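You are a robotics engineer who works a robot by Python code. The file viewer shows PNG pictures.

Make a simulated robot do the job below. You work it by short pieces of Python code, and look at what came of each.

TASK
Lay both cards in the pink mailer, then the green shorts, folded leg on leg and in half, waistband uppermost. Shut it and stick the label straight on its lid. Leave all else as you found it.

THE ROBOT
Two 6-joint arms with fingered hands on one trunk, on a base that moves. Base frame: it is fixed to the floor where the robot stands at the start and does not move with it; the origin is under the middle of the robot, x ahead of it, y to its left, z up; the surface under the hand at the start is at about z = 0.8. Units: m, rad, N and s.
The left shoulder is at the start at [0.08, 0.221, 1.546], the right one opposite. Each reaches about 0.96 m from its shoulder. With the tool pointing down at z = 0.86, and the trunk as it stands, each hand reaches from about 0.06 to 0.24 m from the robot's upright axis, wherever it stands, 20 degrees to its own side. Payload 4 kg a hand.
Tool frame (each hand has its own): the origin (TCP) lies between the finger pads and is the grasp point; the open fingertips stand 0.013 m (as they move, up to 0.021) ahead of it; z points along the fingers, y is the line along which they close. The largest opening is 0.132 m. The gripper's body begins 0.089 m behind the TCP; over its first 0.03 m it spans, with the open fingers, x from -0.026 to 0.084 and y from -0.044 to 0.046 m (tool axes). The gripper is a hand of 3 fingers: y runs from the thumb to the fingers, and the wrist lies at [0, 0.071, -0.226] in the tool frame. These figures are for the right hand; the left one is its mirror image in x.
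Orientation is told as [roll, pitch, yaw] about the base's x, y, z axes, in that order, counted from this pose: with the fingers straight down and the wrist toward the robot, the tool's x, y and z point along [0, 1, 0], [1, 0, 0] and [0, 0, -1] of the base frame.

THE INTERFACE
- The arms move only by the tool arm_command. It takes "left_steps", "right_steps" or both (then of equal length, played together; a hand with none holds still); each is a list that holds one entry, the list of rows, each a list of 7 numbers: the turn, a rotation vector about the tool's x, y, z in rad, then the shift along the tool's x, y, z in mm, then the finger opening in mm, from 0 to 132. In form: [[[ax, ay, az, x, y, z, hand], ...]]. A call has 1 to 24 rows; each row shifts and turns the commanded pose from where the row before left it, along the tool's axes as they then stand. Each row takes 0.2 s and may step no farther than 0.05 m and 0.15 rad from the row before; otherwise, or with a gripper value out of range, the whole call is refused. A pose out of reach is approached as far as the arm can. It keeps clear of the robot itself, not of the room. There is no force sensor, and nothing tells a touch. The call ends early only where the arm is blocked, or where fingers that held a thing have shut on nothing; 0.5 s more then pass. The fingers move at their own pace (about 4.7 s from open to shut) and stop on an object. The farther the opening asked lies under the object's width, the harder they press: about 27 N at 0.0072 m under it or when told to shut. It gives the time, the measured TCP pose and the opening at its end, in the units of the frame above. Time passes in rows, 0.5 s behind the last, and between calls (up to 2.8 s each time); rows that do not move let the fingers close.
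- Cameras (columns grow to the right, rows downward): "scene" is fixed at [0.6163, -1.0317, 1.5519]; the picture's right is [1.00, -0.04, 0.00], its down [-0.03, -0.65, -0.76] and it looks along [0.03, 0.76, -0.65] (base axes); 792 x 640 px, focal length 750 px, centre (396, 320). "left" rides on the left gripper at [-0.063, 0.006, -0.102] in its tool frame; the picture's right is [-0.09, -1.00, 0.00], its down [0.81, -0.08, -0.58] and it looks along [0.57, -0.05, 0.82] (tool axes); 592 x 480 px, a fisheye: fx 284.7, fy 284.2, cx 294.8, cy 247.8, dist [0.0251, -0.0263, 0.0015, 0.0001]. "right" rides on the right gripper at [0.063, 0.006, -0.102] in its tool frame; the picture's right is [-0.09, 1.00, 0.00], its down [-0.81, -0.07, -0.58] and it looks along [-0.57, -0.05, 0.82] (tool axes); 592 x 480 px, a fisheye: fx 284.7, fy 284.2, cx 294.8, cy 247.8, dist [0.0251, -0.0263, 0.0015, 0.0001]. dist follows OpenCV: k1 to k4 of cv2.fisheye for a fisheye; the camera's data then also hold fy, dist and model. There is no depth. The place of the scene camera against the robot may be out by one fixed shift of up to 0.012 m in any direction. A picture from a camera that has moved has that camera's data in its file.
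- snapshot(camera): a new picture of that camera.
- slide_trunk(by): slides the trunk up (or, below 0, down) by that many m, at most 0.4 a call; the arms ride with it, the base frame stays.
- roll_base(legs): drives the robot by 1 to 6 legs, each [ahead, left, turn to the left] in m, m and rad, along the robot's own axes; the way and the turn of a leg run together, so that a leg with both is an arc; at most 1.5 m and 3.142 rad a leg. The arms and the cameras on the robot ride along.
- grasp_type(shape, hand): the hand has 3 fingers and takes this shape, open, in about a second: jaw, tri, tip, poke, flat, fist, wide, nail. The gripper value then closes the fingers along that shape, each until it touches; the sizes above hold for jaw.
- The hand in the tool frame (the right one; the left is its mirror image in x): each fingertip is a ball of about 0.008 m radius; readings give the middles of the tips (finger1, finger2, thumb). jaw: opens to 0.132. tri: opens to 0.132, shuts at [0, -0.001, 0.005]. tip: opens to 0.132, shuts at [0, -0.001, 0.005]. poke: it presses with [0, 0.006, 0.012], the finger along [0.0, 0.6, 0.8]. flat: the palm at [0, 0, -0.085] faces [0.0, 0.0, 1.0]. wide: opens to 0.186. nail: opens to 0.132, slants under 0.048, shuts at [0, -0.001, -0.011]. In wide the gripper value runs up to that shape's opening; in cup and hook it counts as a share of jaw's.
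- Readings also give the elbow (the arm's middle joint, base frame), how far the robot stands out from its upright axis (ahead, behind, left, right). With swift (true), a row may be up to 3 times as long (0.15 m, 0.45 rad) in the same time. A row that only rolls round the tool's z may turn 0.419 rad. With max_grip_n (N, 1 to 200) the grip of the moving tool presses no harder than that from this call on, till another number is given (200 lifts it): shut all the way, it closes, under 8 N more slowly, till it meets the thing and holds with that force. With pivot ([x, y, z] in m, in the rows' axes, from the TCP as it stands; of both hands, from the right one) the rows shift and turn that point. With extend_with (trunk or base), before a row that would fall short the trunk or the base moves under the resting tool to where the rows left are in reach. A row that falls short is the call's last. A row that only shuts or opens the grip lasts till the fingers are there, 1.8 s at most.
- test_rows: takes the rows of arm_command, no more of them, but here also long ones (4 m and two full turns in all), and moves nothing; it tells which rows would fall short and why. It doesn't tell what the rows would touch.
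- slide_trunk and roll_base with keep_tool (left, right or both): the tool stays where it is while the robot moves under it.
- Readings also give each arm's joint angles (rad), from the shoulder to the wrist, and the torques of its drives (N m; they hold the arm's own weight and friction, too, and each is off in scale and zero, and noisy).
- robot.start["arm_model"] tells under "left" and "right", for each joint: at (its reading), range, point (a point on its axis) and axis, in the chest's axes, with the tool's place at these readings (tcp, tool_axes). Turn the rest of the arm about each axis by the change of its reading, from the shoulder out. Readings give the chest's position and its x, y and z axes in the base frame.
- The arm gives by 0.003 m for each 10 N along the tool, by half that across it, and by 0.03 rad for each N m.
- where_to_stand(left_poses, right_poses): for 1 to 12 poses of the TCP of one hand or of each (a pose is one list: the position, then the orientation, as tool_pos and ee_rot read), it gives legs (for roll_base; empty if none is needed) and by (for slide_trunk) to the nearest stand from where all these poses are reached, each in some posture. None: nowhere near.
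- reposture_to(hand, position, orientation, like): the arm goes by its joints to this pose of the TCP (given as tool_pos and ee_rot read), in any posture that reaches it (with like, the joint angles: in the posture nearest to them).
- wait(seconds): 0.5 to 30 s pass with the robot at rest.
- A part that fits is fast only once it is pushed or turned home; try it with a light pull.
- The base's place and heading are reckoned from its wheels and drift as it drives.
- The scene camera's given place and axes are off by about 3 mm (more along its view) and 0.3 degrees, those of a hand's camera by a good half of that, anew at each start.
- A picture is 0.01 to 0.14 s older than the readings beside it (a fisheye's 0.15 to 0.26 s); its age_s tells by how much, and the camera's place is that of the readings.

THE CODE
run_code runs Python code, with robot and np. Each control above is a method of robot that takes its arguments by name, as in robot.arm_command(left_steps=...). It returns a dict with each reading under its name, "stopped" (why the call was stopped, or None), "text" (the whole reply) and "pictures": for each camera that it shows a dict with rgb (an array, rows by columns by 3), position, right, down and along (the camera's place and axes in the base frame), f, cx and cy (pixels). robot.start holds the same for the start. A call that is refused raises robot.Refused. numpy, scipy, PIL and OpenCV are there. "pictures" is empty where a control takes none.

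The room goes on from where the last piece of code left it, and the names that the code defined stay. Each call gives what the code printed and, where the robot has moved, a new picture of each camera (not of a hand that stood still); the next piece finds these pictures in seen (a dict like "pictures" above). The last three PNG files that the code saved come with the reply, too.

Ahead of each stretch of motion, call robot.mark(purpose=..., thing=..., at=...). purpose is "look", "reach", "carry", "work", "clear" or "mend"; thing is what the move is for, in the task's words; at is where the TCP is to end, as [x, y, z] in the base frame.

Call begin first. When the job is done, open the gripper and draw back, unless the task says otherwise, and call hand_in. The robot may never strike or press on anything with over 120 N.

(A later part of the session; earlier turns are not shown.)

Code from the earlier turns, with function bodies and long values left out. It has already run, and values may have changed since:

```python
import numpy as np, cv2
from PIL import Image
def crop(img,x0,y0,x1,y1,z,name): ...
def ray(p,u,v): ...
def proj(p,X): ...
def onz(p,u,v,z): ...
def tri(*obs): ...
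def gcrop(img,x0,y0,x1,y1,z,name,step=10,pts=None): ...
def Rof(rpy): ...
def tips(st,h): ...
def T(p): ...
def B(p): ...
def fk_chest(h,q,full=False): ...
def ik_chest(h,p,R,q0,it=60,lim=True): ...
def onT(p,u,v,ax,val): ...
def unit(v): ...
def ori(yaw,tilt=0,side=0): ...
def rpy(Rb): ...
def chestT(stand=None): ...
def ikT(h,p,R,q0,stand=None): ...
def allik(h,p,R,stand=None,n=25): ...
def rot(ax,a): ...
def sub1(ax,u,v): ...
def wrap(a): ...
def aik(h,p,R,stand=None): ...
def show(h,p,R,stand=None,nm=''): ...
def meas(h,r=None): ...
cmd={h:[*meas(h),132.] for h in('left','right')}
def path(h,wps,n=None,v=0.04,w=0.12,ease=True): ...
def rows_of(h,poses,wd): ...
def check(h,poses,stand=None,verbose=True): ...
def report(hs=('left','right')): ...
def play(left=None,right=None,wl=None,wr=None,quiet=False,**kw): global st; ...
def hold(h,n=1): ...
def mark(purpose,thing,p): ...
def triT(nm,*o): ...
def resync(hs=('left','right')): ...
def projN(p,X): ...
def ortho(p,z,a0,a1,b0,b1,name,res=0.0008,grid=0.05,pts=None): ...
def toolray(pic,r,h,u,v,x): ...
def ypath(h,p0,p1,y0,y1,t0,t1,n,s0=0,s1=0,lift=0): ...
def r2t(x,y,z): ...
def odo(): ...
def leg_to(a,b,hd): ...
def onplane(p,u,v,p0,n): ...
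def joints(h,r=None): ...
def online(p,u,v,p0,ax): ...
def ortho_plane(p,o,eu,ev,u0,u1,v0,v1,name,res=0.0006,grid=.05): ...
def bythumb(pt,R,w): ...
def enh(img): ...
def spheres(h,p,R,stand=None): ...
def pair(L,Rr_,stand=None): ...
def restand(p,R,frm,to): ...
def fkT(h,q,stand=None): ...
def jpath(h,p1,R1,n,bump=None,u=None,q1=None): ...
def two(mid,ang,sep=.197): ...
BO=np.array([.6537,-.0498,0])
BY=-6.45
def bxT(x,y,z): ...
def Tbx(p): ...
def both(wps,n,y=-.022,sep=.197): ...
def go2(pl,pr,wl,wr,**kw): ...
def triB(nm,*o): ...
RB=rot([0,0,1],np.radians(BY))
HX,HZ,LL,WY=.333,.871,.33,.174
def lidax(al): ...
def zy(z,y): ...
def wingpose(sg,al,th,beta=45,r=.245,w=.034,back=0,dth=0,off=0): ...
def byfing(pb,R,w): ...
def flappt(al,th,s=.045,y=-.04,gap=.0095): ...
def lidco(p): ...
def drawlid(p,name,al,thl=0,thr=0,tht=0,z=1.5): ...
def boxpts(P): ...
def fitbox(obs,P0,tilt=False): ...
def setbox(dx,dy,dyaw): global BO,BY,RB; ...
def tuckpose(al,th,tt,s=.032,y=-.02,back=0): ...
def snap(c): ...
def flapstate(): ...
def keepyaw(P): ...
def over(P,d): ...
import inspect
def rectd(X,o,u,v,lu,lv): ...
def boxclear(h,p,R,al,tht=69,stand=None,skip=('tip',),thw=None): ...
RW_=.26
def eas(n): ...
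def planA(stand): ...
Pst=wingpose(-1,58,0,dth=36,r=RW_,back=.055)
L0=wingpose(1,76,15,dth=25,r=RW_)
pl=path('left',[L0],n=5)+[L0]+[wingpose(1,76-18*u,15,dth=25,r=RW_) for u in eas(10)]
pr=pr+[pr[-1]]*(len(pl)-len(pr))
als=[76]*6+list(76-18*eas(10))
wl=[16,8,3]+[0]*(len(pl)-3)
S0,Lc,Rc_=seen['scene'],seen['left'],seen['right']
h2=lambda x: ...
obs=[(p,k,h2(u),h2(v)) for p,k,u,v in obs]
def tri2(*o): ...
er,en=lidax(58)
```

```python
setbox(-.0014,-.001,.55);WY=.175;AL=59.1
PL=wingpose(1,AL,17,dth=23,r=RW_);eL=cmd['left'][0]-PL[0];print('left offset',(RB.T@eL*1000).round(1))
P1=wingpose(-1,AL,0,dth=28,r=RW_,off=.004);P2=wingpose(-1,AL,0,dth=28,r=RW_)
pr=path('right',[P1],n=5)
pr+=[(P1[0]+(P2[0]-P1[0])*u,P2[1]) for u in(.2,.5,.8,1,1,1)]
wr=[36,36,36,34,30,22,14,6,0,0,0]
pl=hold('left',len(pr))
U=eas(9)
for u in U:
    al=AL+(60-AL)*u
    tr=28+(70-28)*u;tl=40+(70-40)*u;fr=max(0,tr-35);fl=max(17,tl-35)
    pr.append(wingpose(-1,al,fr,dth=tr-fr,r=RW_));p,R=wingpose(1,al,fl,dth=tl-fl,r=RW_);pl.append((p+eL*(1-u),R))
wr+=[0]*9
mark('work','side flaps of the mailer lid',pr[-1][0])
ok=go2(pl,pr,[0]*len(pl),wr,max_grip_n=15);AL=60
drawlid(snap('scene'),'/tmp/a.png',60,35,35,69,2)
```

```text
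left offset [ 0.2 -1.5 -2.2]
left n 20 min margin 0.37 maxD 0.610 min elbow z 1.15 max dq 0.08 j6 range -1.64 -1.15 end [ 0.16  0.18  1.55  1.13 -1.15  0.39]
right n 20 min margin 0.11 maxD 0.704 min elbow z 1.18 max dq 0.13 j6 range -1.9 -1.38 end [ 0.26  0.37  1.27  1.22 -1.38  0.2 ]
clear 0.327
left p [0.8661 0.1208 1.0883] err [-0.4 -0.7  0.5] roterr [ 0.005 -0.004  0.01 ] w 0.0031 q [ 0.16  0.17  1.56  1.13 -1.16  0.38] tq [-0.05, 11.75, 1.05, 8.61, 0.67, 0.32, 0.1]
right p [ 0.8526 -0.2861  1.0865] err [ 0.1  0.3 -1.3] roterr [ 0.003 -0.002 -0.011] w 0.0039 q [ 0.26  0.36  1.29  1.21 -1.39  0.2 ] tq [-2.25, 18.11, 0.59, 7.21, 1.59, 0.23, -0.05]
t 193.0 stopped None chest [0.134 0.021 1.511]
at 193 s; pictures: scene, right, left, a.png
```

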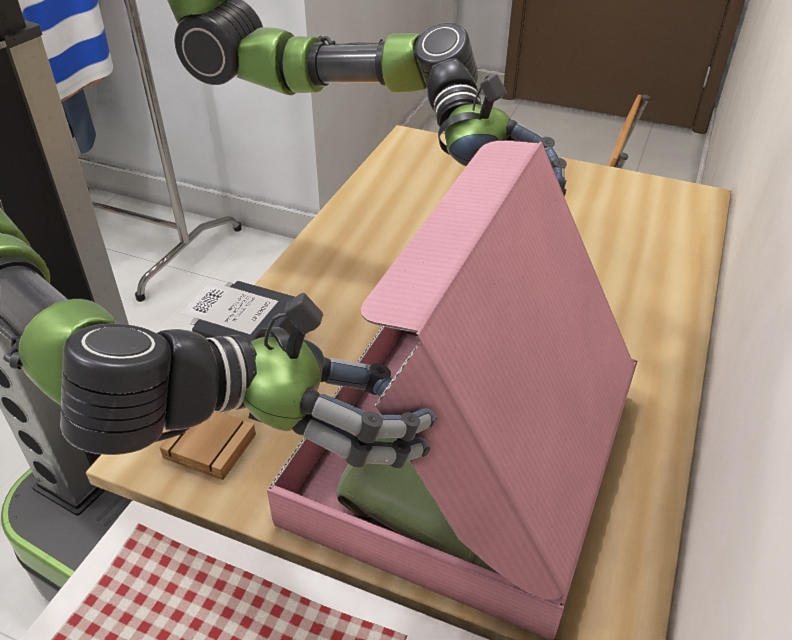

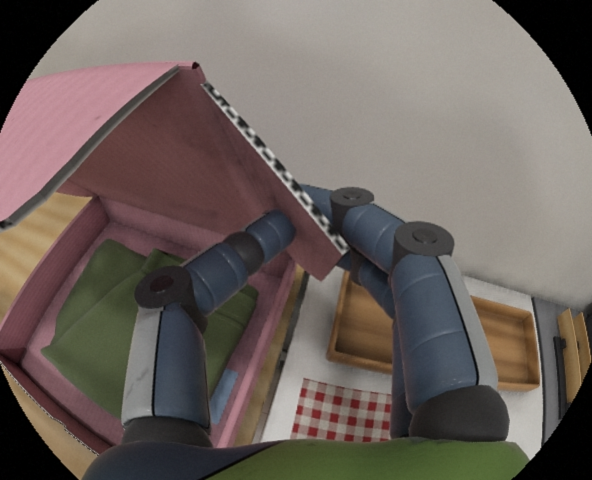

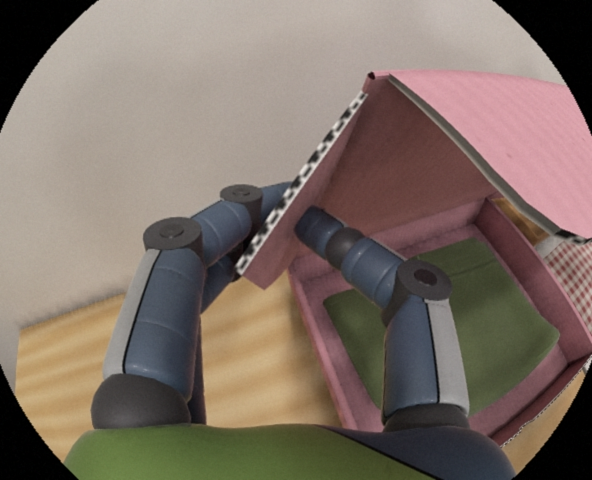

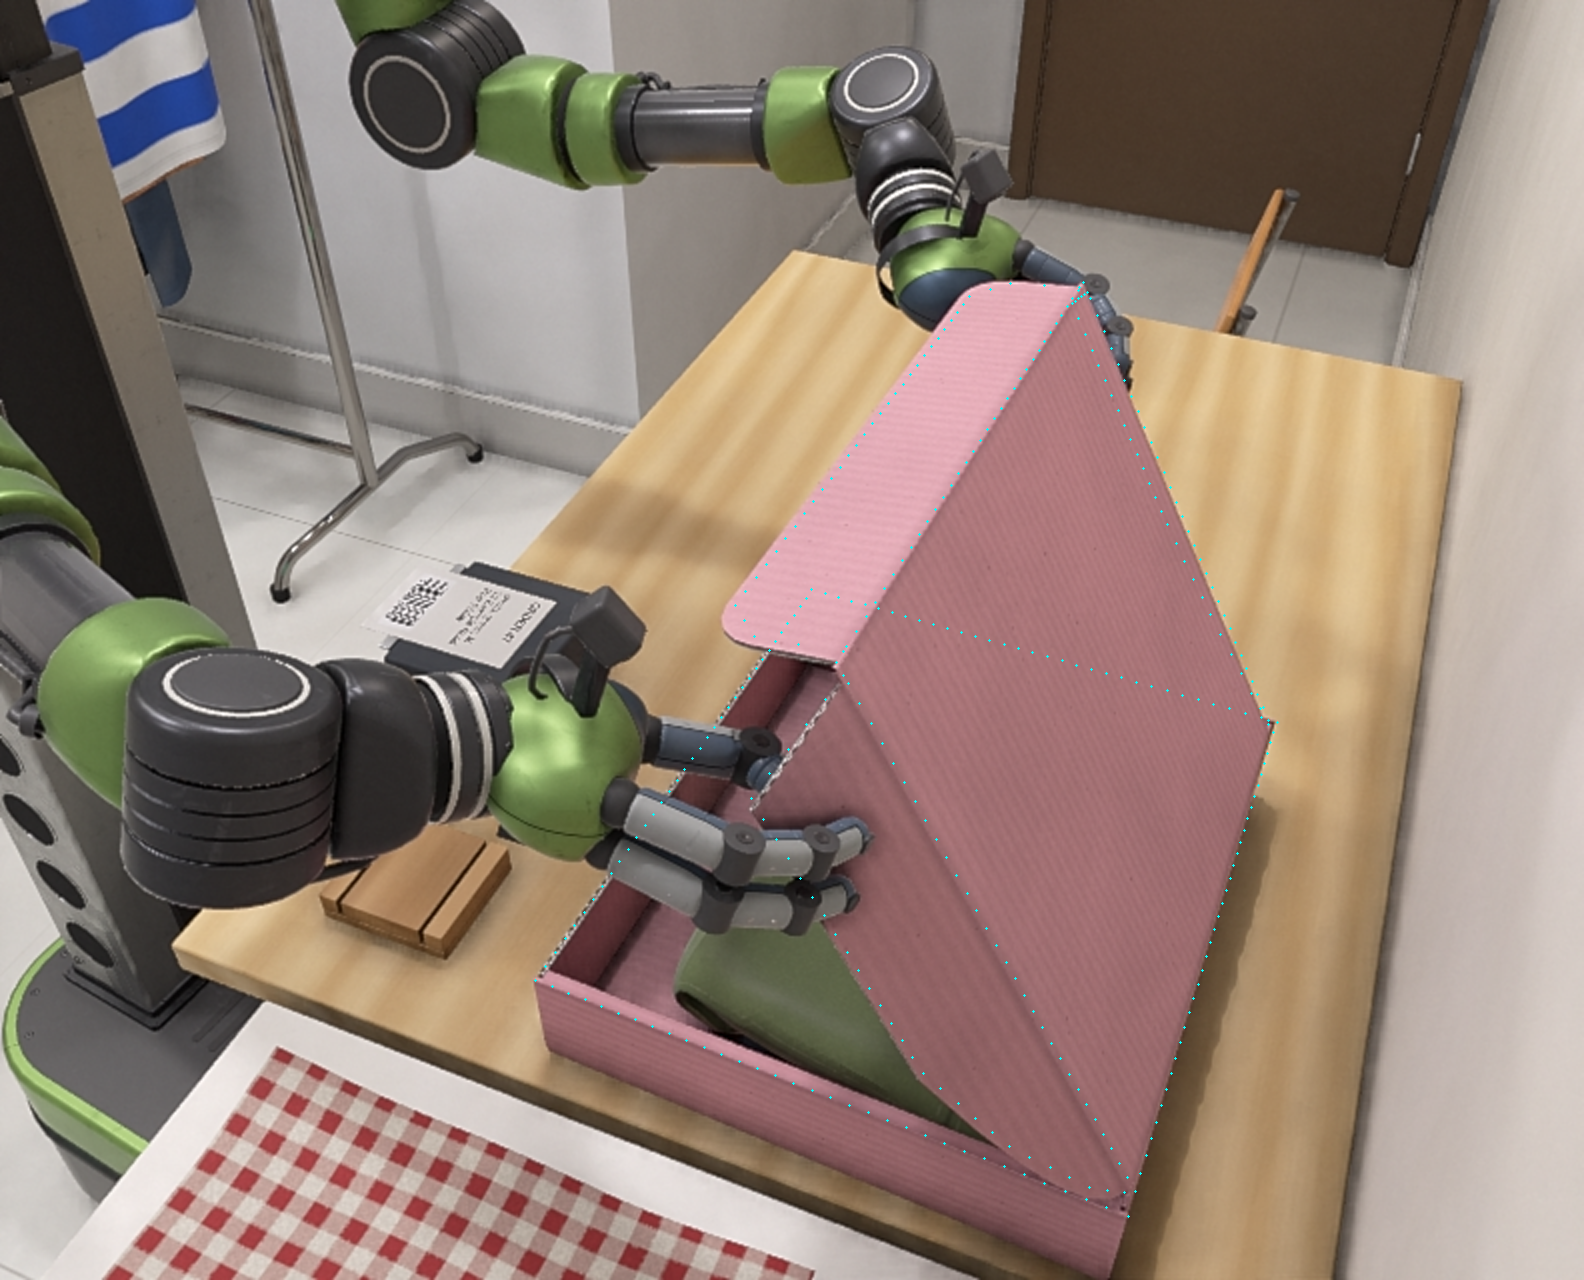

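```python
r=robot.snapshot(camera='scene'); print(r['text'][:300]); report(); print(BO,BY,AL,WY,RW_)
for h,sg in(('left',1),('right',-1)): print(h,((wingpose(sg,60,35,dth=35,r=RW_)[0]-cmd[h][0])*1000).round(1))
```

```text
taken
left p [0.8661 0.1208 1.0883] err [-0.4 -0.7  0.5] roterr [ 0.005 -0.004  0.01 ] w 0.0031 q [ 0.16  0.17  1.56  1.13 -1.16  0.38] tq [-0.05, 11.75, 1.05, 8.61, 0.67, 0.32, 0.1]
right p [ 0.8526 -0.2861  1.0865] err [ 0.1  0.3 -1.3] roterr [ 0.003 -0.002 -0.011] w 0.0039 q [ 0.26  0.36  1.29  1.21 -1.39  0.2 ] tq [-2.25, 18.11, 0.59, 7.21, 1.59, 0.23, -0.05]
t 193.0 stopped None chest [0.134 0.021 1.511]
[ 0.6781 -0.0762  0.    ] -1.9726848943254065 60 0.175 0.26
left [0. 0. 0.]
right [0. 0. 0.]
at 193 s; pictures: none, as the robot has not moved
```

```python
U=eas(9);pl=[];pr=[]
for u in U:
    f=35+(98-35)*u;t=70+(76-70)*u;al=60-1.5*u;ov=.004*np.sin(np.radians(f))*min(1,u*3)
    for sg,l in((1,pl),(-1,pr)):
        p,R=wingpose(sg,al,f,dth=t-f,r=RW_);l.append((p-RB@[0,sg*ov,0],R))
print(boxclear('right',*pr[-1],58.5))
mark('work','side flaps of the mailer lid',pr[-1][0])
ok=go2(pl,pr,[0]*9,[0]*9,max_grip_n=15);AL=58.5
drawlid(snap('scene'),'/tmp/a.png',AL,98,98,69,2);drawlid(snap('right'),'/tmp/b.png',AL,98,98,69,2);drawlid(snap('left'),'/tmp/c.png',AL,98,98,69,2)
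```

```text
{'lid': (0.047, 'kf'), 'tuck': (0.018, 'cam'), 'box': (0.178, 'back'), 'blk': (0.277, 'fa0'), 'tab': (0.246, 'back'), 'wall': (0.296, 'kf')}
left n 9 min margin 0.86 maxD 0.565 min elbow z 1.14 max dq 0.03 j6 range -1.14 -0.93 end [ 0.05  0.09  1.59  1.14 -0.93  0.42]
right n 9 min margin 0.64 maxD 0.620 min elbow z 1.16 max dq 0.03 j6 range -1.37 -1.21 end [ 0.18  0.24  1.39  1.25 -1.21  0.24]
clear 0.244
left p [0.8475 0.0904 1.0782] err [0.  5.2 1.9] roterr [-0.013 -0.008 -0.004] w 0.0039 q [ 0.05  0.08  1.61  1.14 -0.92  0.41] tq [-9.57, 8.83, 1.04, 6.63, 1.26, -2.69, -0.01]
right p [ 0.836  -0.2528  1.0754] err [ 0.  -3.9 -0.9] roterr [-0.014 -0.001  0.006] w 0.0047 q [ 0.19  0.24  1.4   1.25 -1.2   0.25] tq [-9.45, 15.44, 0.41, 7.85, 2.04, -2.28, -0.59]
t 195.2 stopped None chest [0.133 0.022 1.511]
at 195 s; pictures: scene, right, left, a.png, b.png, c.png
```

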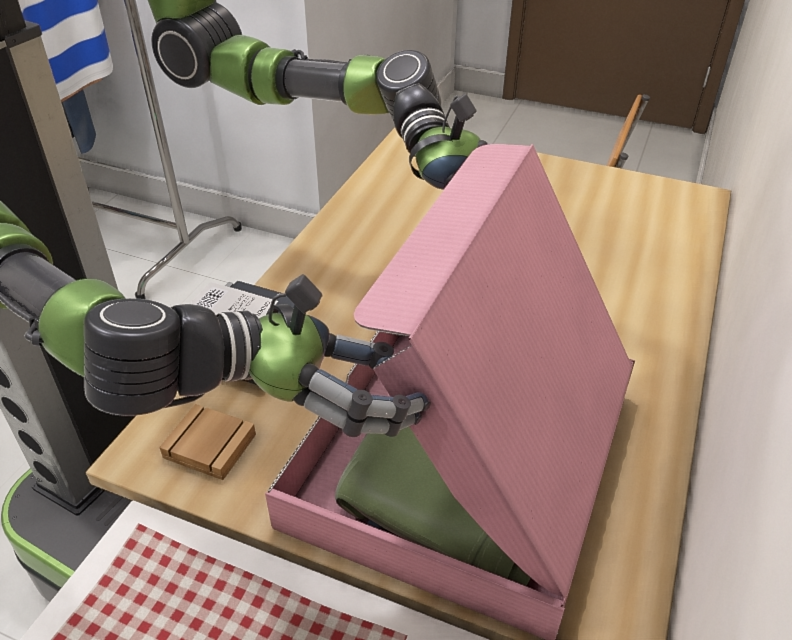

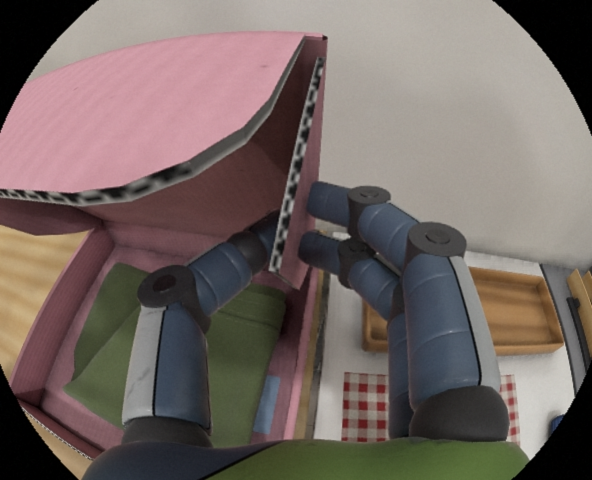

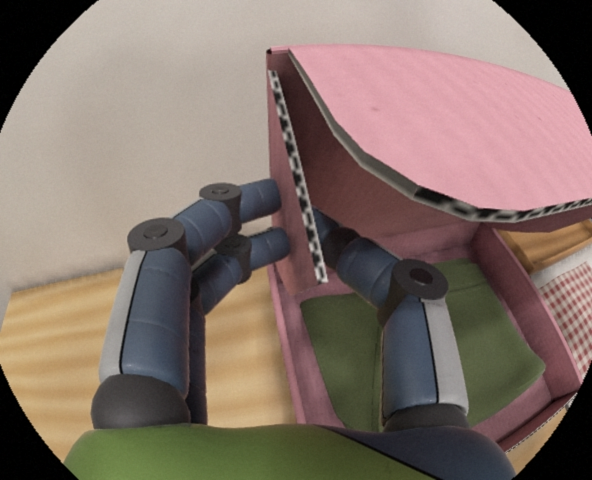

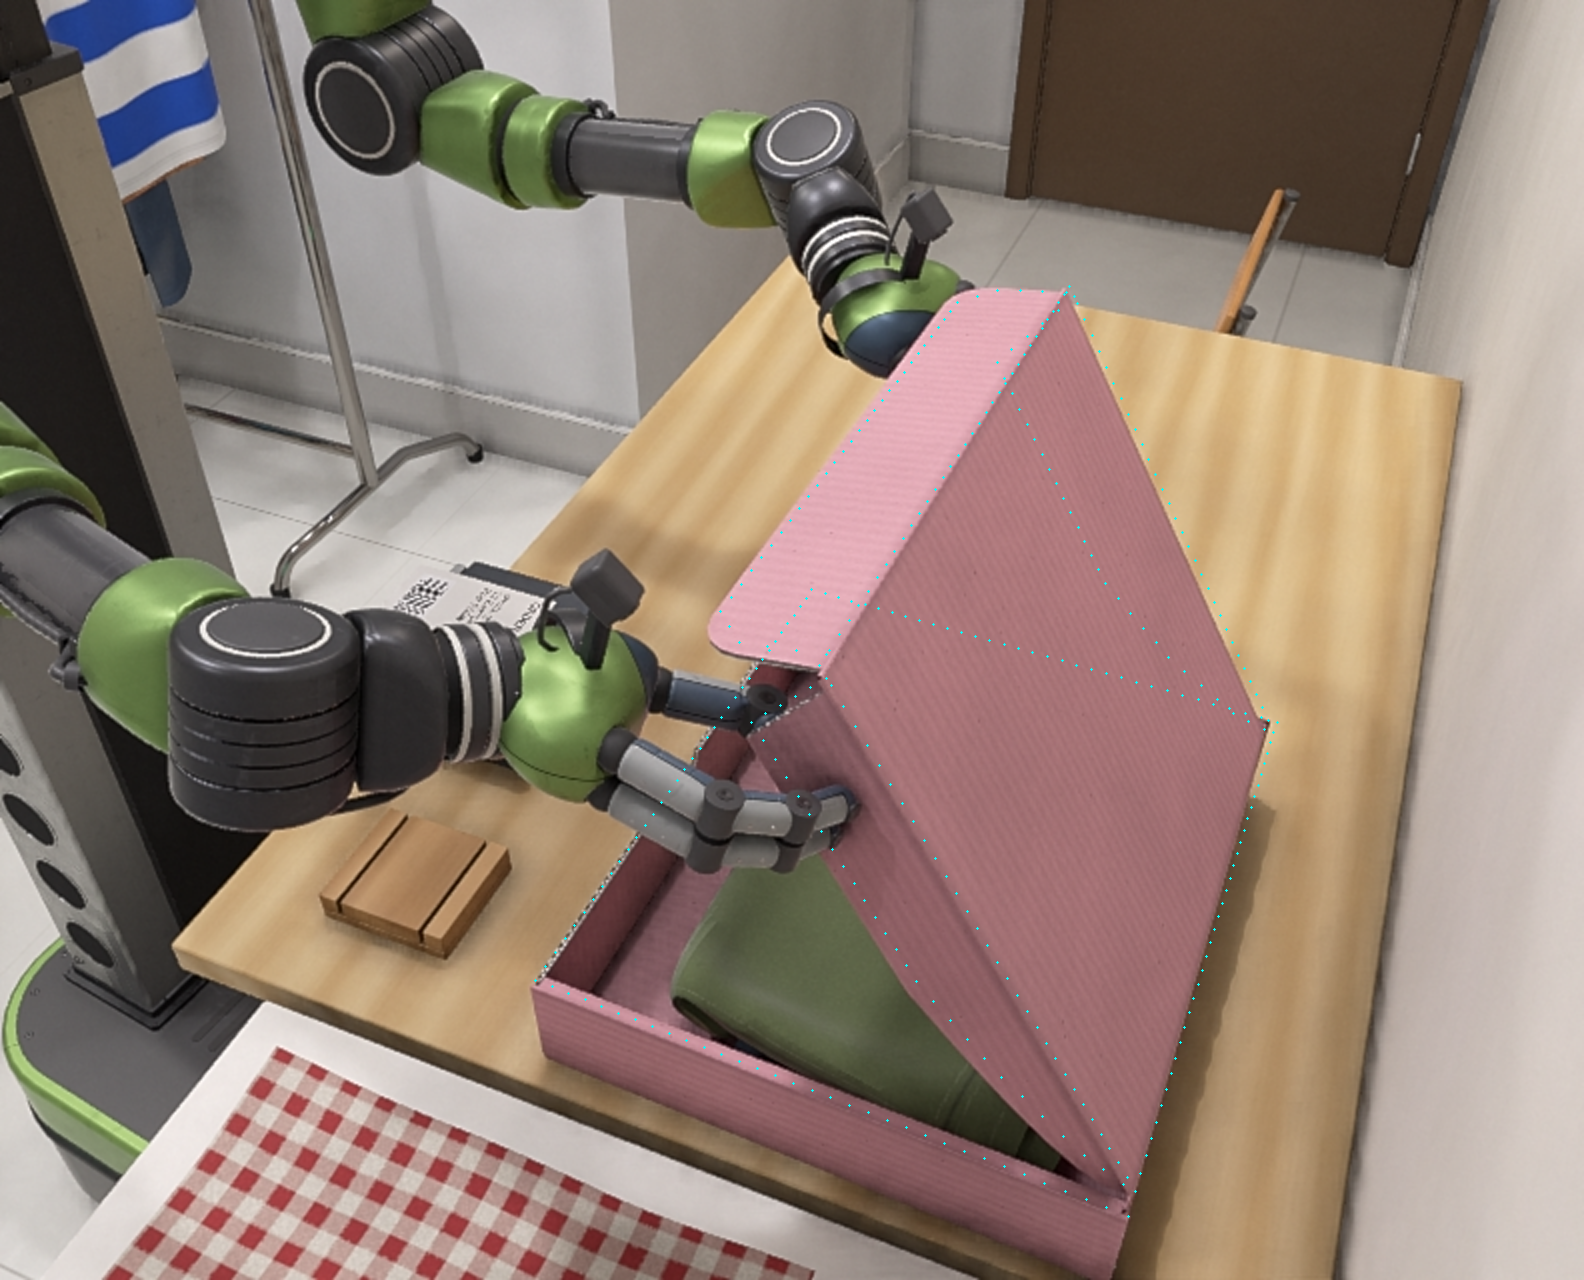

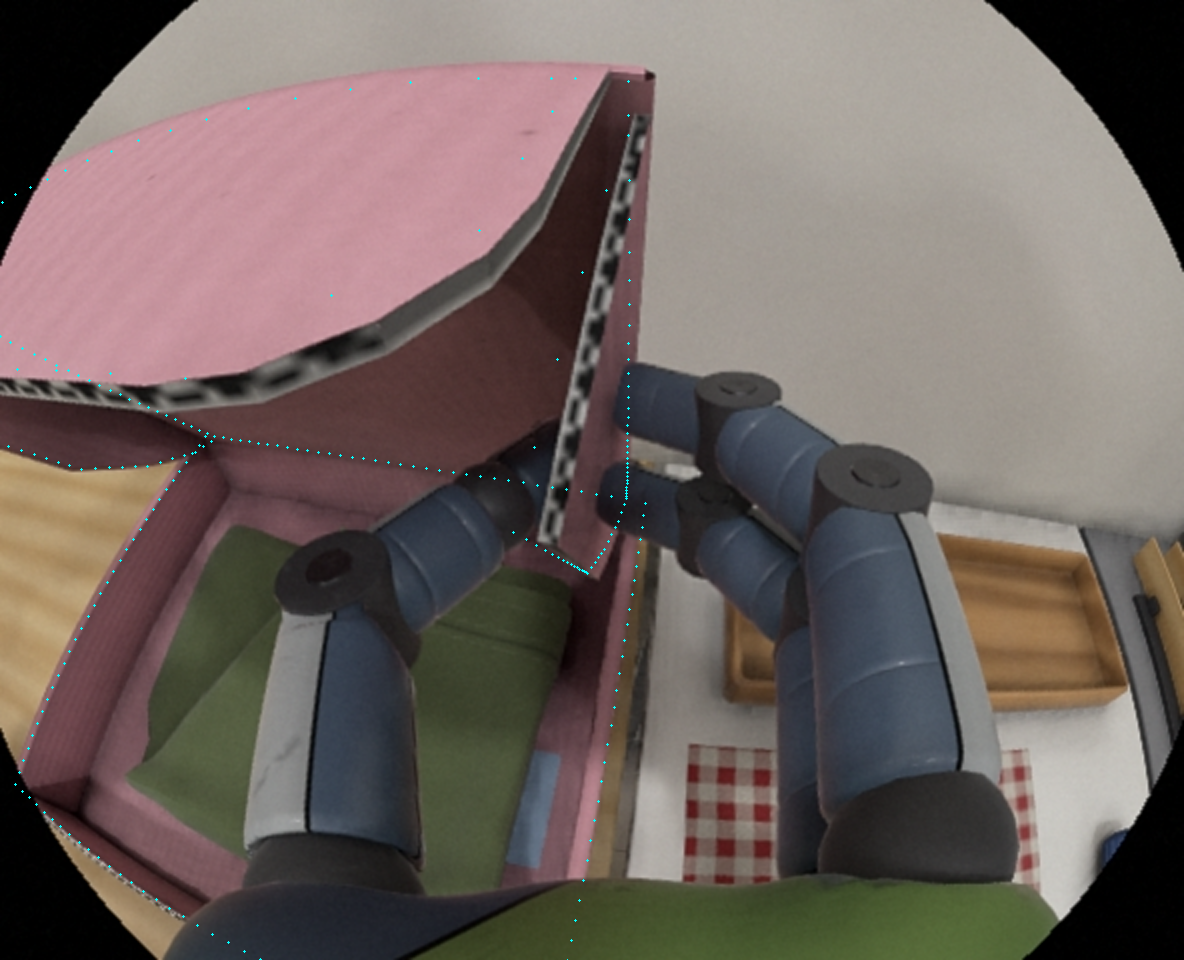

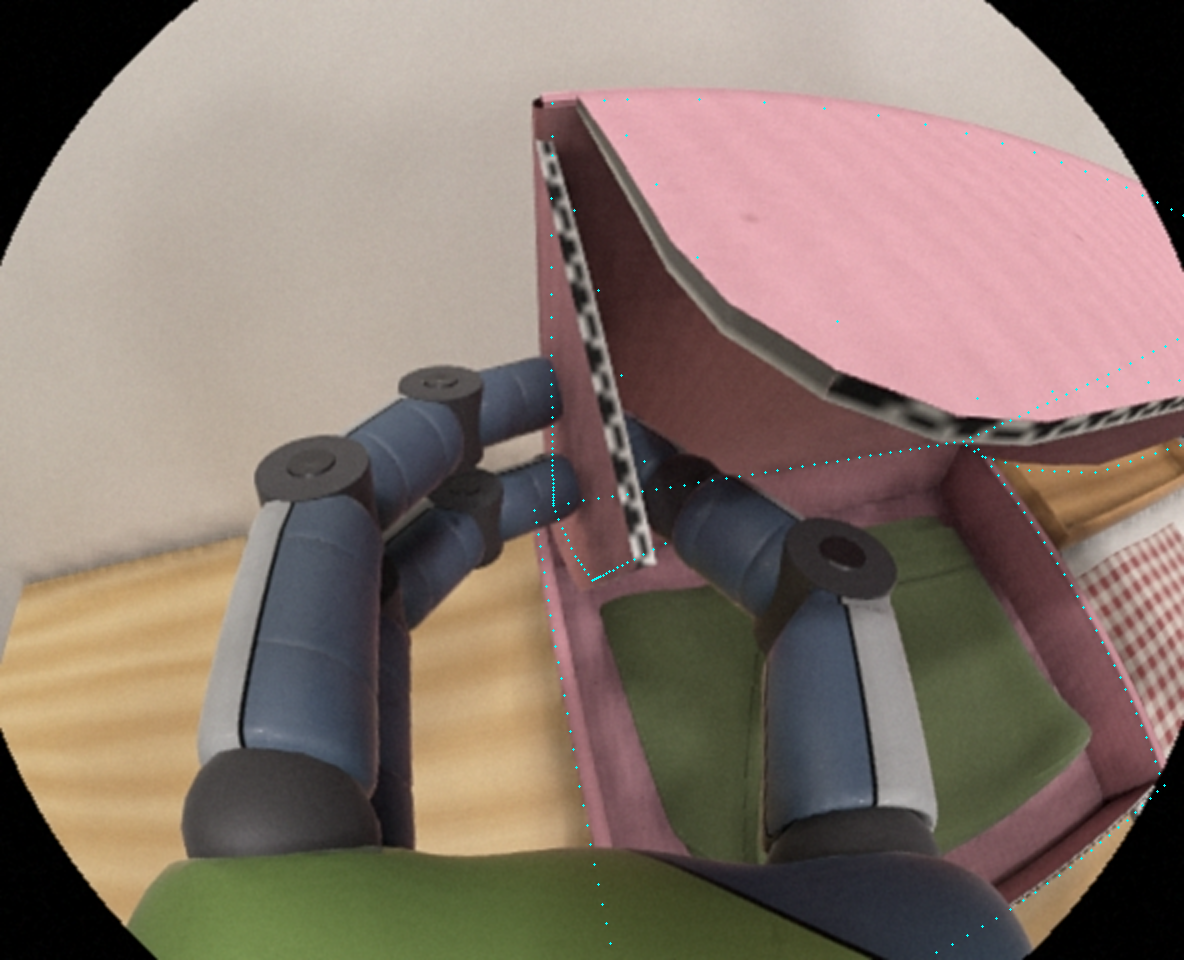

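```python
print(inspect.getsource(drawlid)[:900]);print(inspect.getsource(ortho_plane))
def planeimg(pic,o,u,v,lu,lv,res=.0004,grid=.01):
    uu=np.arange(lu[0],lu[1],res);vv=np.arange(lv[0],lv[1],res)
    X=np.array([[B(bxT(*(o+u*a+v*b))) for a in(uu[0],uu[-1])] for b in(vv[0],vv[-1])])
    G=X[0,0]+(X[0,1]-X[0,0])*np.linspace(0,1,len(uu))[None,:,None]+(X[1,0]-X[0,0])*np.linspace(0,1,len(vv))[:,None,None]
    d=G-np.array(pic['position']);x=d@np.array(pic['right']);y=d@np.array(pic['down']);z=d@np.array(pic['along'])
    mx=(pic['f']*x/z+pic['cx']).astype(np.float32);my=(pic['f']*y/z+pic['cy']).astype(np.float32)
    im=cv2.remap(np.asarray(pic['rgb']).astype(np.uint8),mx,my,cv2.INTER_CUBIC)
    for a in np.arange(np.ceil(lu[0]/grid),lu[1]/grid):
        for b in np.arange(np.ceil(lv[0]/grid),lv[1]/grid):
            cv2.circle(im,(int((a*grid-lu[0])/res),int((b*grid-lv[0])/res)),2 if(a%5==0 and b%5==0) else 1,(0,255,255) if(a%5 or b%5) else (255,255,0),-1)
    return im
er,en=lidax(59.1)
im=planeimg(S0,np.array([HX,-WY,HZ]),er,np.array([0,-1.,0]),(-.02,.34),(-.02,.08),res=.00025)
Image.fromarray(im).save('/tmp/a.png')
```

```text
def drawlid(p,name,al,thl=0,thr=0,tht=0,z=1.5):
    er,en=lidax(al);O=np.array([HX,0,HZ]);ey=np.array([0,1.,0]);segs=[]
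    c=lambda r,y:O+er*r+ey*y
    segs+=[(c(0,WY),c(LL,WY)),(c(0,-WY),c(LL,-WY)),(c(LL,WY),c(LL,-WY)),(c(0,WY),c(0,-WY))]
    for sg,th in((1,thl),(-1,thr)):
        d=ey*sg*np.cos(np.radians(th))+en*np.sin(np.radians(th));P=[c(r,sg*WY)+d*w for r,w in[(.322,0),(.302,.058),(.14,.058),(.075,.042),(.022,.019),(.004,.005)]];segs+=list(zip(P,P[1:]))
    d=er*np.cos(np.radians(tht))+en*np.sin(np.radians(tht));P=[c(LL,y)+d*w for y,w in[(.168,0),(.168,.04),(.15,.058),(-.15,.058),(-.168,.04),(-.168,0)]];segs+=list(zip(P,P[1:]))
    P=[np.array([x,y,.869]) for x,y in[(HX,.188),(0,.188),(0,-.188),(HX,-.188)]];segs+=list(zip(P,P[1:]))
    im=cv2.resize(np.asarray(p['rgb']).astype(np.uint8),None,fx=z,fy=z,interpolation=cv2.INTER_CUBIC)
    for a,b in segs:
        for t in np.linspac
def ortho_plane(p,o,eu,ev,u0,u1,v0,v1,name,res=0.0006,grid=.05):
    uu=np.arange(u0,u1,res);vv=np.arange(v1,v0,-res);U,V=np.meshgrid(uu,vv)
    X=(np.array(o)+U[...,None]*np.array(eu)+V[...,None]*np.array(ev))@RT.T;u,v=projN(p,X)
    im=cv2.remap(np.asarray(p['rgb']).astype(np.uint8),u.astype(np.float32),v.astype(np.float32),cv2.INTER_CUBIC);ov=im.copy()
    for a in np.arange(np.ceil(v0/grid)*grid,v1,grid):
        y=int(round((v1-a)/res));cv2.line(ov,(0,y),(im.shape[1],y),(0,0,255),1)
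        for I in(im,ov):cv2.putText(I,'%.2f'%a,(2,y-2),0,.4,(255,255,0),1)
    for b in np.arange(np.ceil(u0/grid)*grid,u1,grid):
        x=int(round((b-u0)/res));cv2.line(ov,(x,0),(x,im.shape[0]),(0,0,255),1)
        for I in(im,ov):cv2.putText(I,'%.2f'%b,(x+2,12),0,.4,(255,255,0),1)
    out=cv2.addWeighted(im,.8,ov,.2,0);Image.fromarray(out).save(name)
at 195 s; pictures: a.png
```

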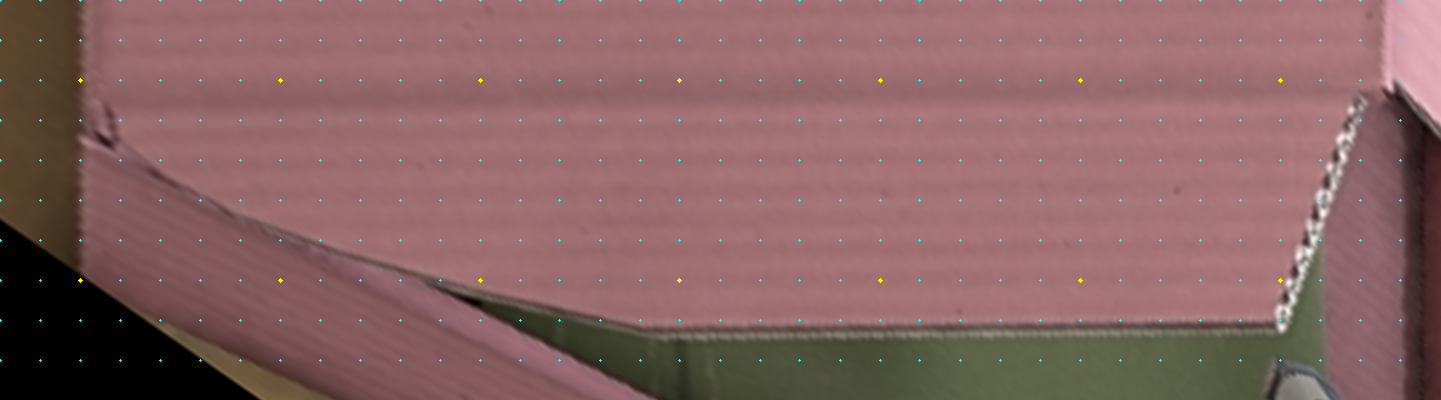

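```python
r=robot.snapshot(camera='scene'); report()
BO0,BY0=BO.copy(),BY
def withbox(dx,dyaw,f):
    global BO,BY,RB
    sv=(BO.copy(),BY,RB.copy());c=bxT(.167,0,0)+[dx,0,0];BY=BY+dyaw;RB=rot([0,0,1],np.radians(BY));BO=c-RB@[.167,0,0]
    try: return f()
    finally: BO,BY,RB=sv
def wp(sg,al,f,t,beta,ov):
    p,R=wingpose(sg,al,f,beta=beta,dth=t-f,r=RW_);return (p-RB@[0,sg*ov,0],R)
U=eas(16);pl=[];pr=[];ss=lambda x:(lambda y:y*y*(3-2*y))(np.clip(x,0,1))
for u in U:
    al=58.5+(25-58.5)*u;k=ss((u-.2)/.75);be=45-12*ss((u-.45)/.55)
    for sg,l in((1,pl),(-1,pr)): l.append(withbox(-.032*k,1.7*k,lambda:wp(sg,al,98,76,be,.004)))
for h,l in(('left',pl),('right',pr)):
    check(h,l);print(withbox(-.032,1.7,lambda:boxclear(h,*l[-1],25)));print(l[-1][0].round(3),l[-1][1][:,2].round(2),aik(h,*l[-1])[3].round(3))
print((pl[0][0]-cmd['left'][0]).round(4))
```

```text
left p [0.8475 0.0904 1.0782] err [0.  5.2 1.9] roterr [-0.013 -0.008 -0.004] w 0.0039 q [ 0.05  0.08  1.61  1.14 -0.92  0.41] tq [-9.57, 8.83, 1.04, 6.63, 1.26, -2.69, -0.01]
right p [ 0.836  -0.2528  1.0754] err [ 0.  -3.9 -0.9] roterr [-0.014 -0.001  0.006] w 0.0047 q [ 0.19  0.24  1.4   1.25 -1.2   0.25] tq [-9.45, 15.44, 0.41, 7.85, 2.04, -2.28, -0.59]
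t 195.2 stopped None chest [0.133 0.022 1.511]
left n 16 min margin 0.78 maxD 0.638 min elbow z 1.13 max dq 0.13 j6 range -0.92 -0.72 end [-0.05 -0.11  1.18  2.09 -0.76 -0.95]
{'lid': (0.038, 'kf'), 'tuck': (0.006, 'palm'), 'box': (0.025, 'back'), 'blk': (0.056, 'palm'), 'tab': (0.068, 'wr0'), 'wall': (0.41, 'kf')}
[0.725 0.085 0.95 ] [ 0.98 -0.14  0.12] [0.511 0.185 0.937]
right n 16 min margin 0.77 maxD 0.675 min elbow z 1.14 max dq 0.10 j6 range -1.24 -1.16 end [ 0.28  0.11  0.93  1.72 -1.24 -0.8 ]
{'lid': (0.038, 'kf'), 'tuck': (0.006, 'palm'), 'box': (0.025, 'back'), 'blk': (0.168, 'palm'), 'tab': (0.066, 'wr1'), 'wall': (0.412, 'kf')}
[ 0.723 -0.248  0.95 ] [0.98 0.13 0.12] [ 0.508 -0.346  0.937]
[-0.0029  0.0001 -0.0025]
at 195 s; pictures: none, as the robot has not moved
```

```python
pl=[];pr=[]
for u in U:
    al=58.5+(25-58.5)*u;k=ss((u-.2)/.75);be=45-9*ss((u-.45)/.55)
    for sg,l in((1,pl),(-1,pr)): l.append(withbox(-.030*k,1.7*k,lambda:wp(sg,al,98,76,be,.004)))
print(withbox(-.03,1.7,lambda:boxclear('left',*pl[-1],25)))
mark('work','mailer lid',pr[-1][0])
ok=go2(pl,pr,[0]*16,[0]*16,max_grip_n=15)
BO,BY,RB=withbox(-.03,1.7,lambda:(BO.copy(),BY,RB.copy()));AL=25;print(BO,BY)
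drawlid(snap('scene'),'/tmp/a.png',AL,97,97,69,2)
```

```text
{'lid': (0.041, 'kf'), 'tuck': (0.01, 'palm'), 'box': (0.019, 'back'), 'blk': (0.054, 'palm'), 'tab': (0.057, 'wr0'), 'wall': (0.408, 'kf')}
left n 16 min margin 0.72 maxD 0.651 min elbow z 1.13 max dq 0.13 j6 range -0.92 -0.76 end [-0.04 -0.08  1.1   2.14 -0.83 -1.05]
right n 16 min margin 0.73 maxD 0.688 min elbow z 1.14 max dq 0.10 j6 range -1.28 -1.16 end [ 0.28  0.16  0.82  1.76 -1.28 -0.9 ]
clear 0.24
left p [0.7279 0.089  0.9504] err [0.8 3.5 0.9] roterr [-0.004 -0.002 -0.002] w 0.0036 q [-0.02 -0.08  1.12  2.14 -0.84 -1.04] tq [-5.86, 6.1, 1.11, 5.95, -1.5, -1.62, -0.19]
right p [ 0.7265 -0.2526  0.9486] err [ 1.1 -4.1 -0.9] roterr [-0.018 -0.001  0.012] w 0.0034 q [ 0.28  0.15  0.83  1.78 -1.27 -0.9 ] tq [-7.94, 11.03, 0.94, 4.59, -0.89, -2.95, -0.67]
t 198.9 stopped None chest [0.132 0.021 1.511]
[ 0.648  -0.0811  0.    ] -0.27268489432540655
at 199 s; pictures: scene, right, left, a.png
```

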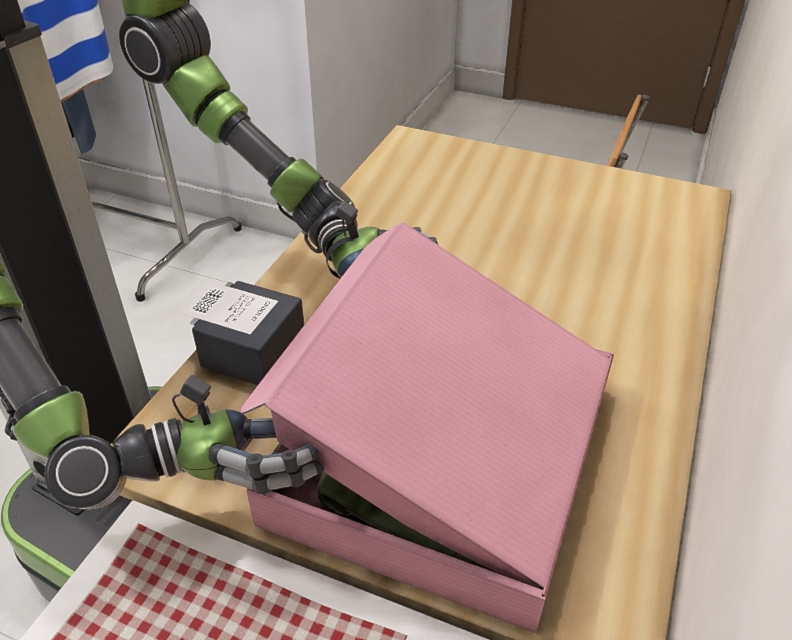

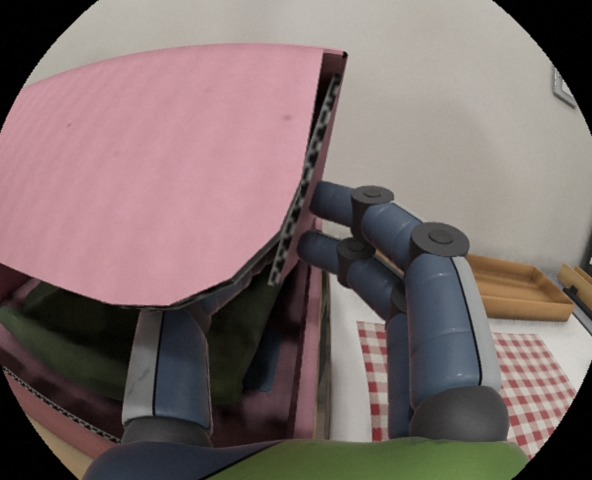

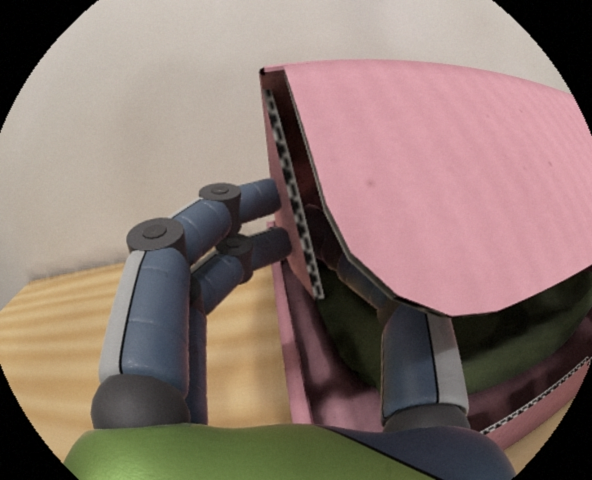

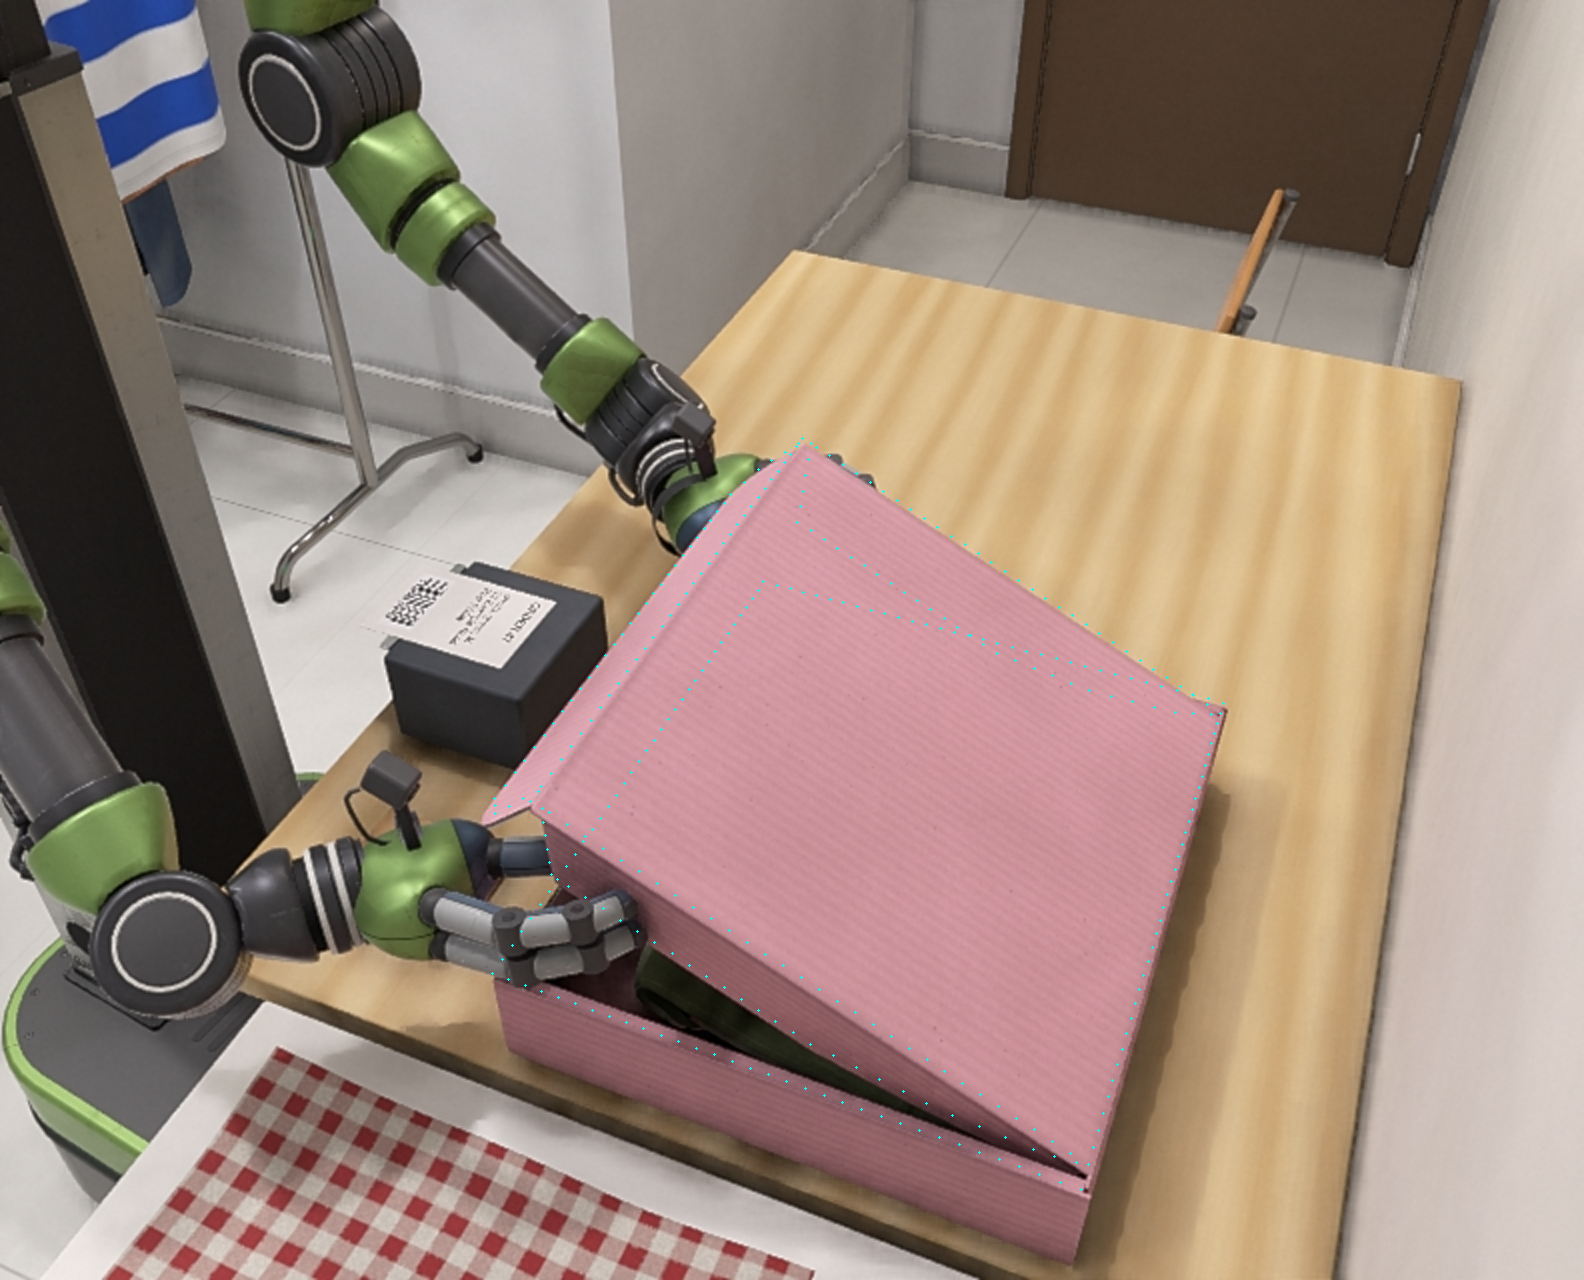

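```python
S0,Lc,Rc_=snap('scene'),snap('left'),snap('right')
obs=[(S0,'CR',h2(538),h2(808)),(S0,'CL',h2(805),h2(446)),(S0,'BR',h2(1089),h2(1195)),(S0,'BL',h2(1226),h2(711)),(S0,'FRb',h2(509),h2(1050)),(S0,'BRb',h2(1076),h2(1262)),(S0,'WR',h2(551),h2(873)),
(Rc_,'CR',345,54),(Rc_,'WR',272,284),(Lc,'CL',262,70),(Lc,'WL',319,298)]
P=fitbox(obs,[0,0,0,25,97,97,69])
drawlid(Rc_,'/tmp/b.png',25,97,97,69,2);drawlid(Lc,'/tmp/c.png',25,97,97,69,2)
```

```text
fit dx,dy,dyaw,al,thl,thr,tht [ 0.0026 -0.0029  0.1291 24.9764 93.5331 98.8249 69.    ] res mm [1.9 2.9 1.5 3.4 0.9 3.1 5.3 3.9 0.8 3.4 1.3]
at 199 s; pictures: b.png, c.png
```

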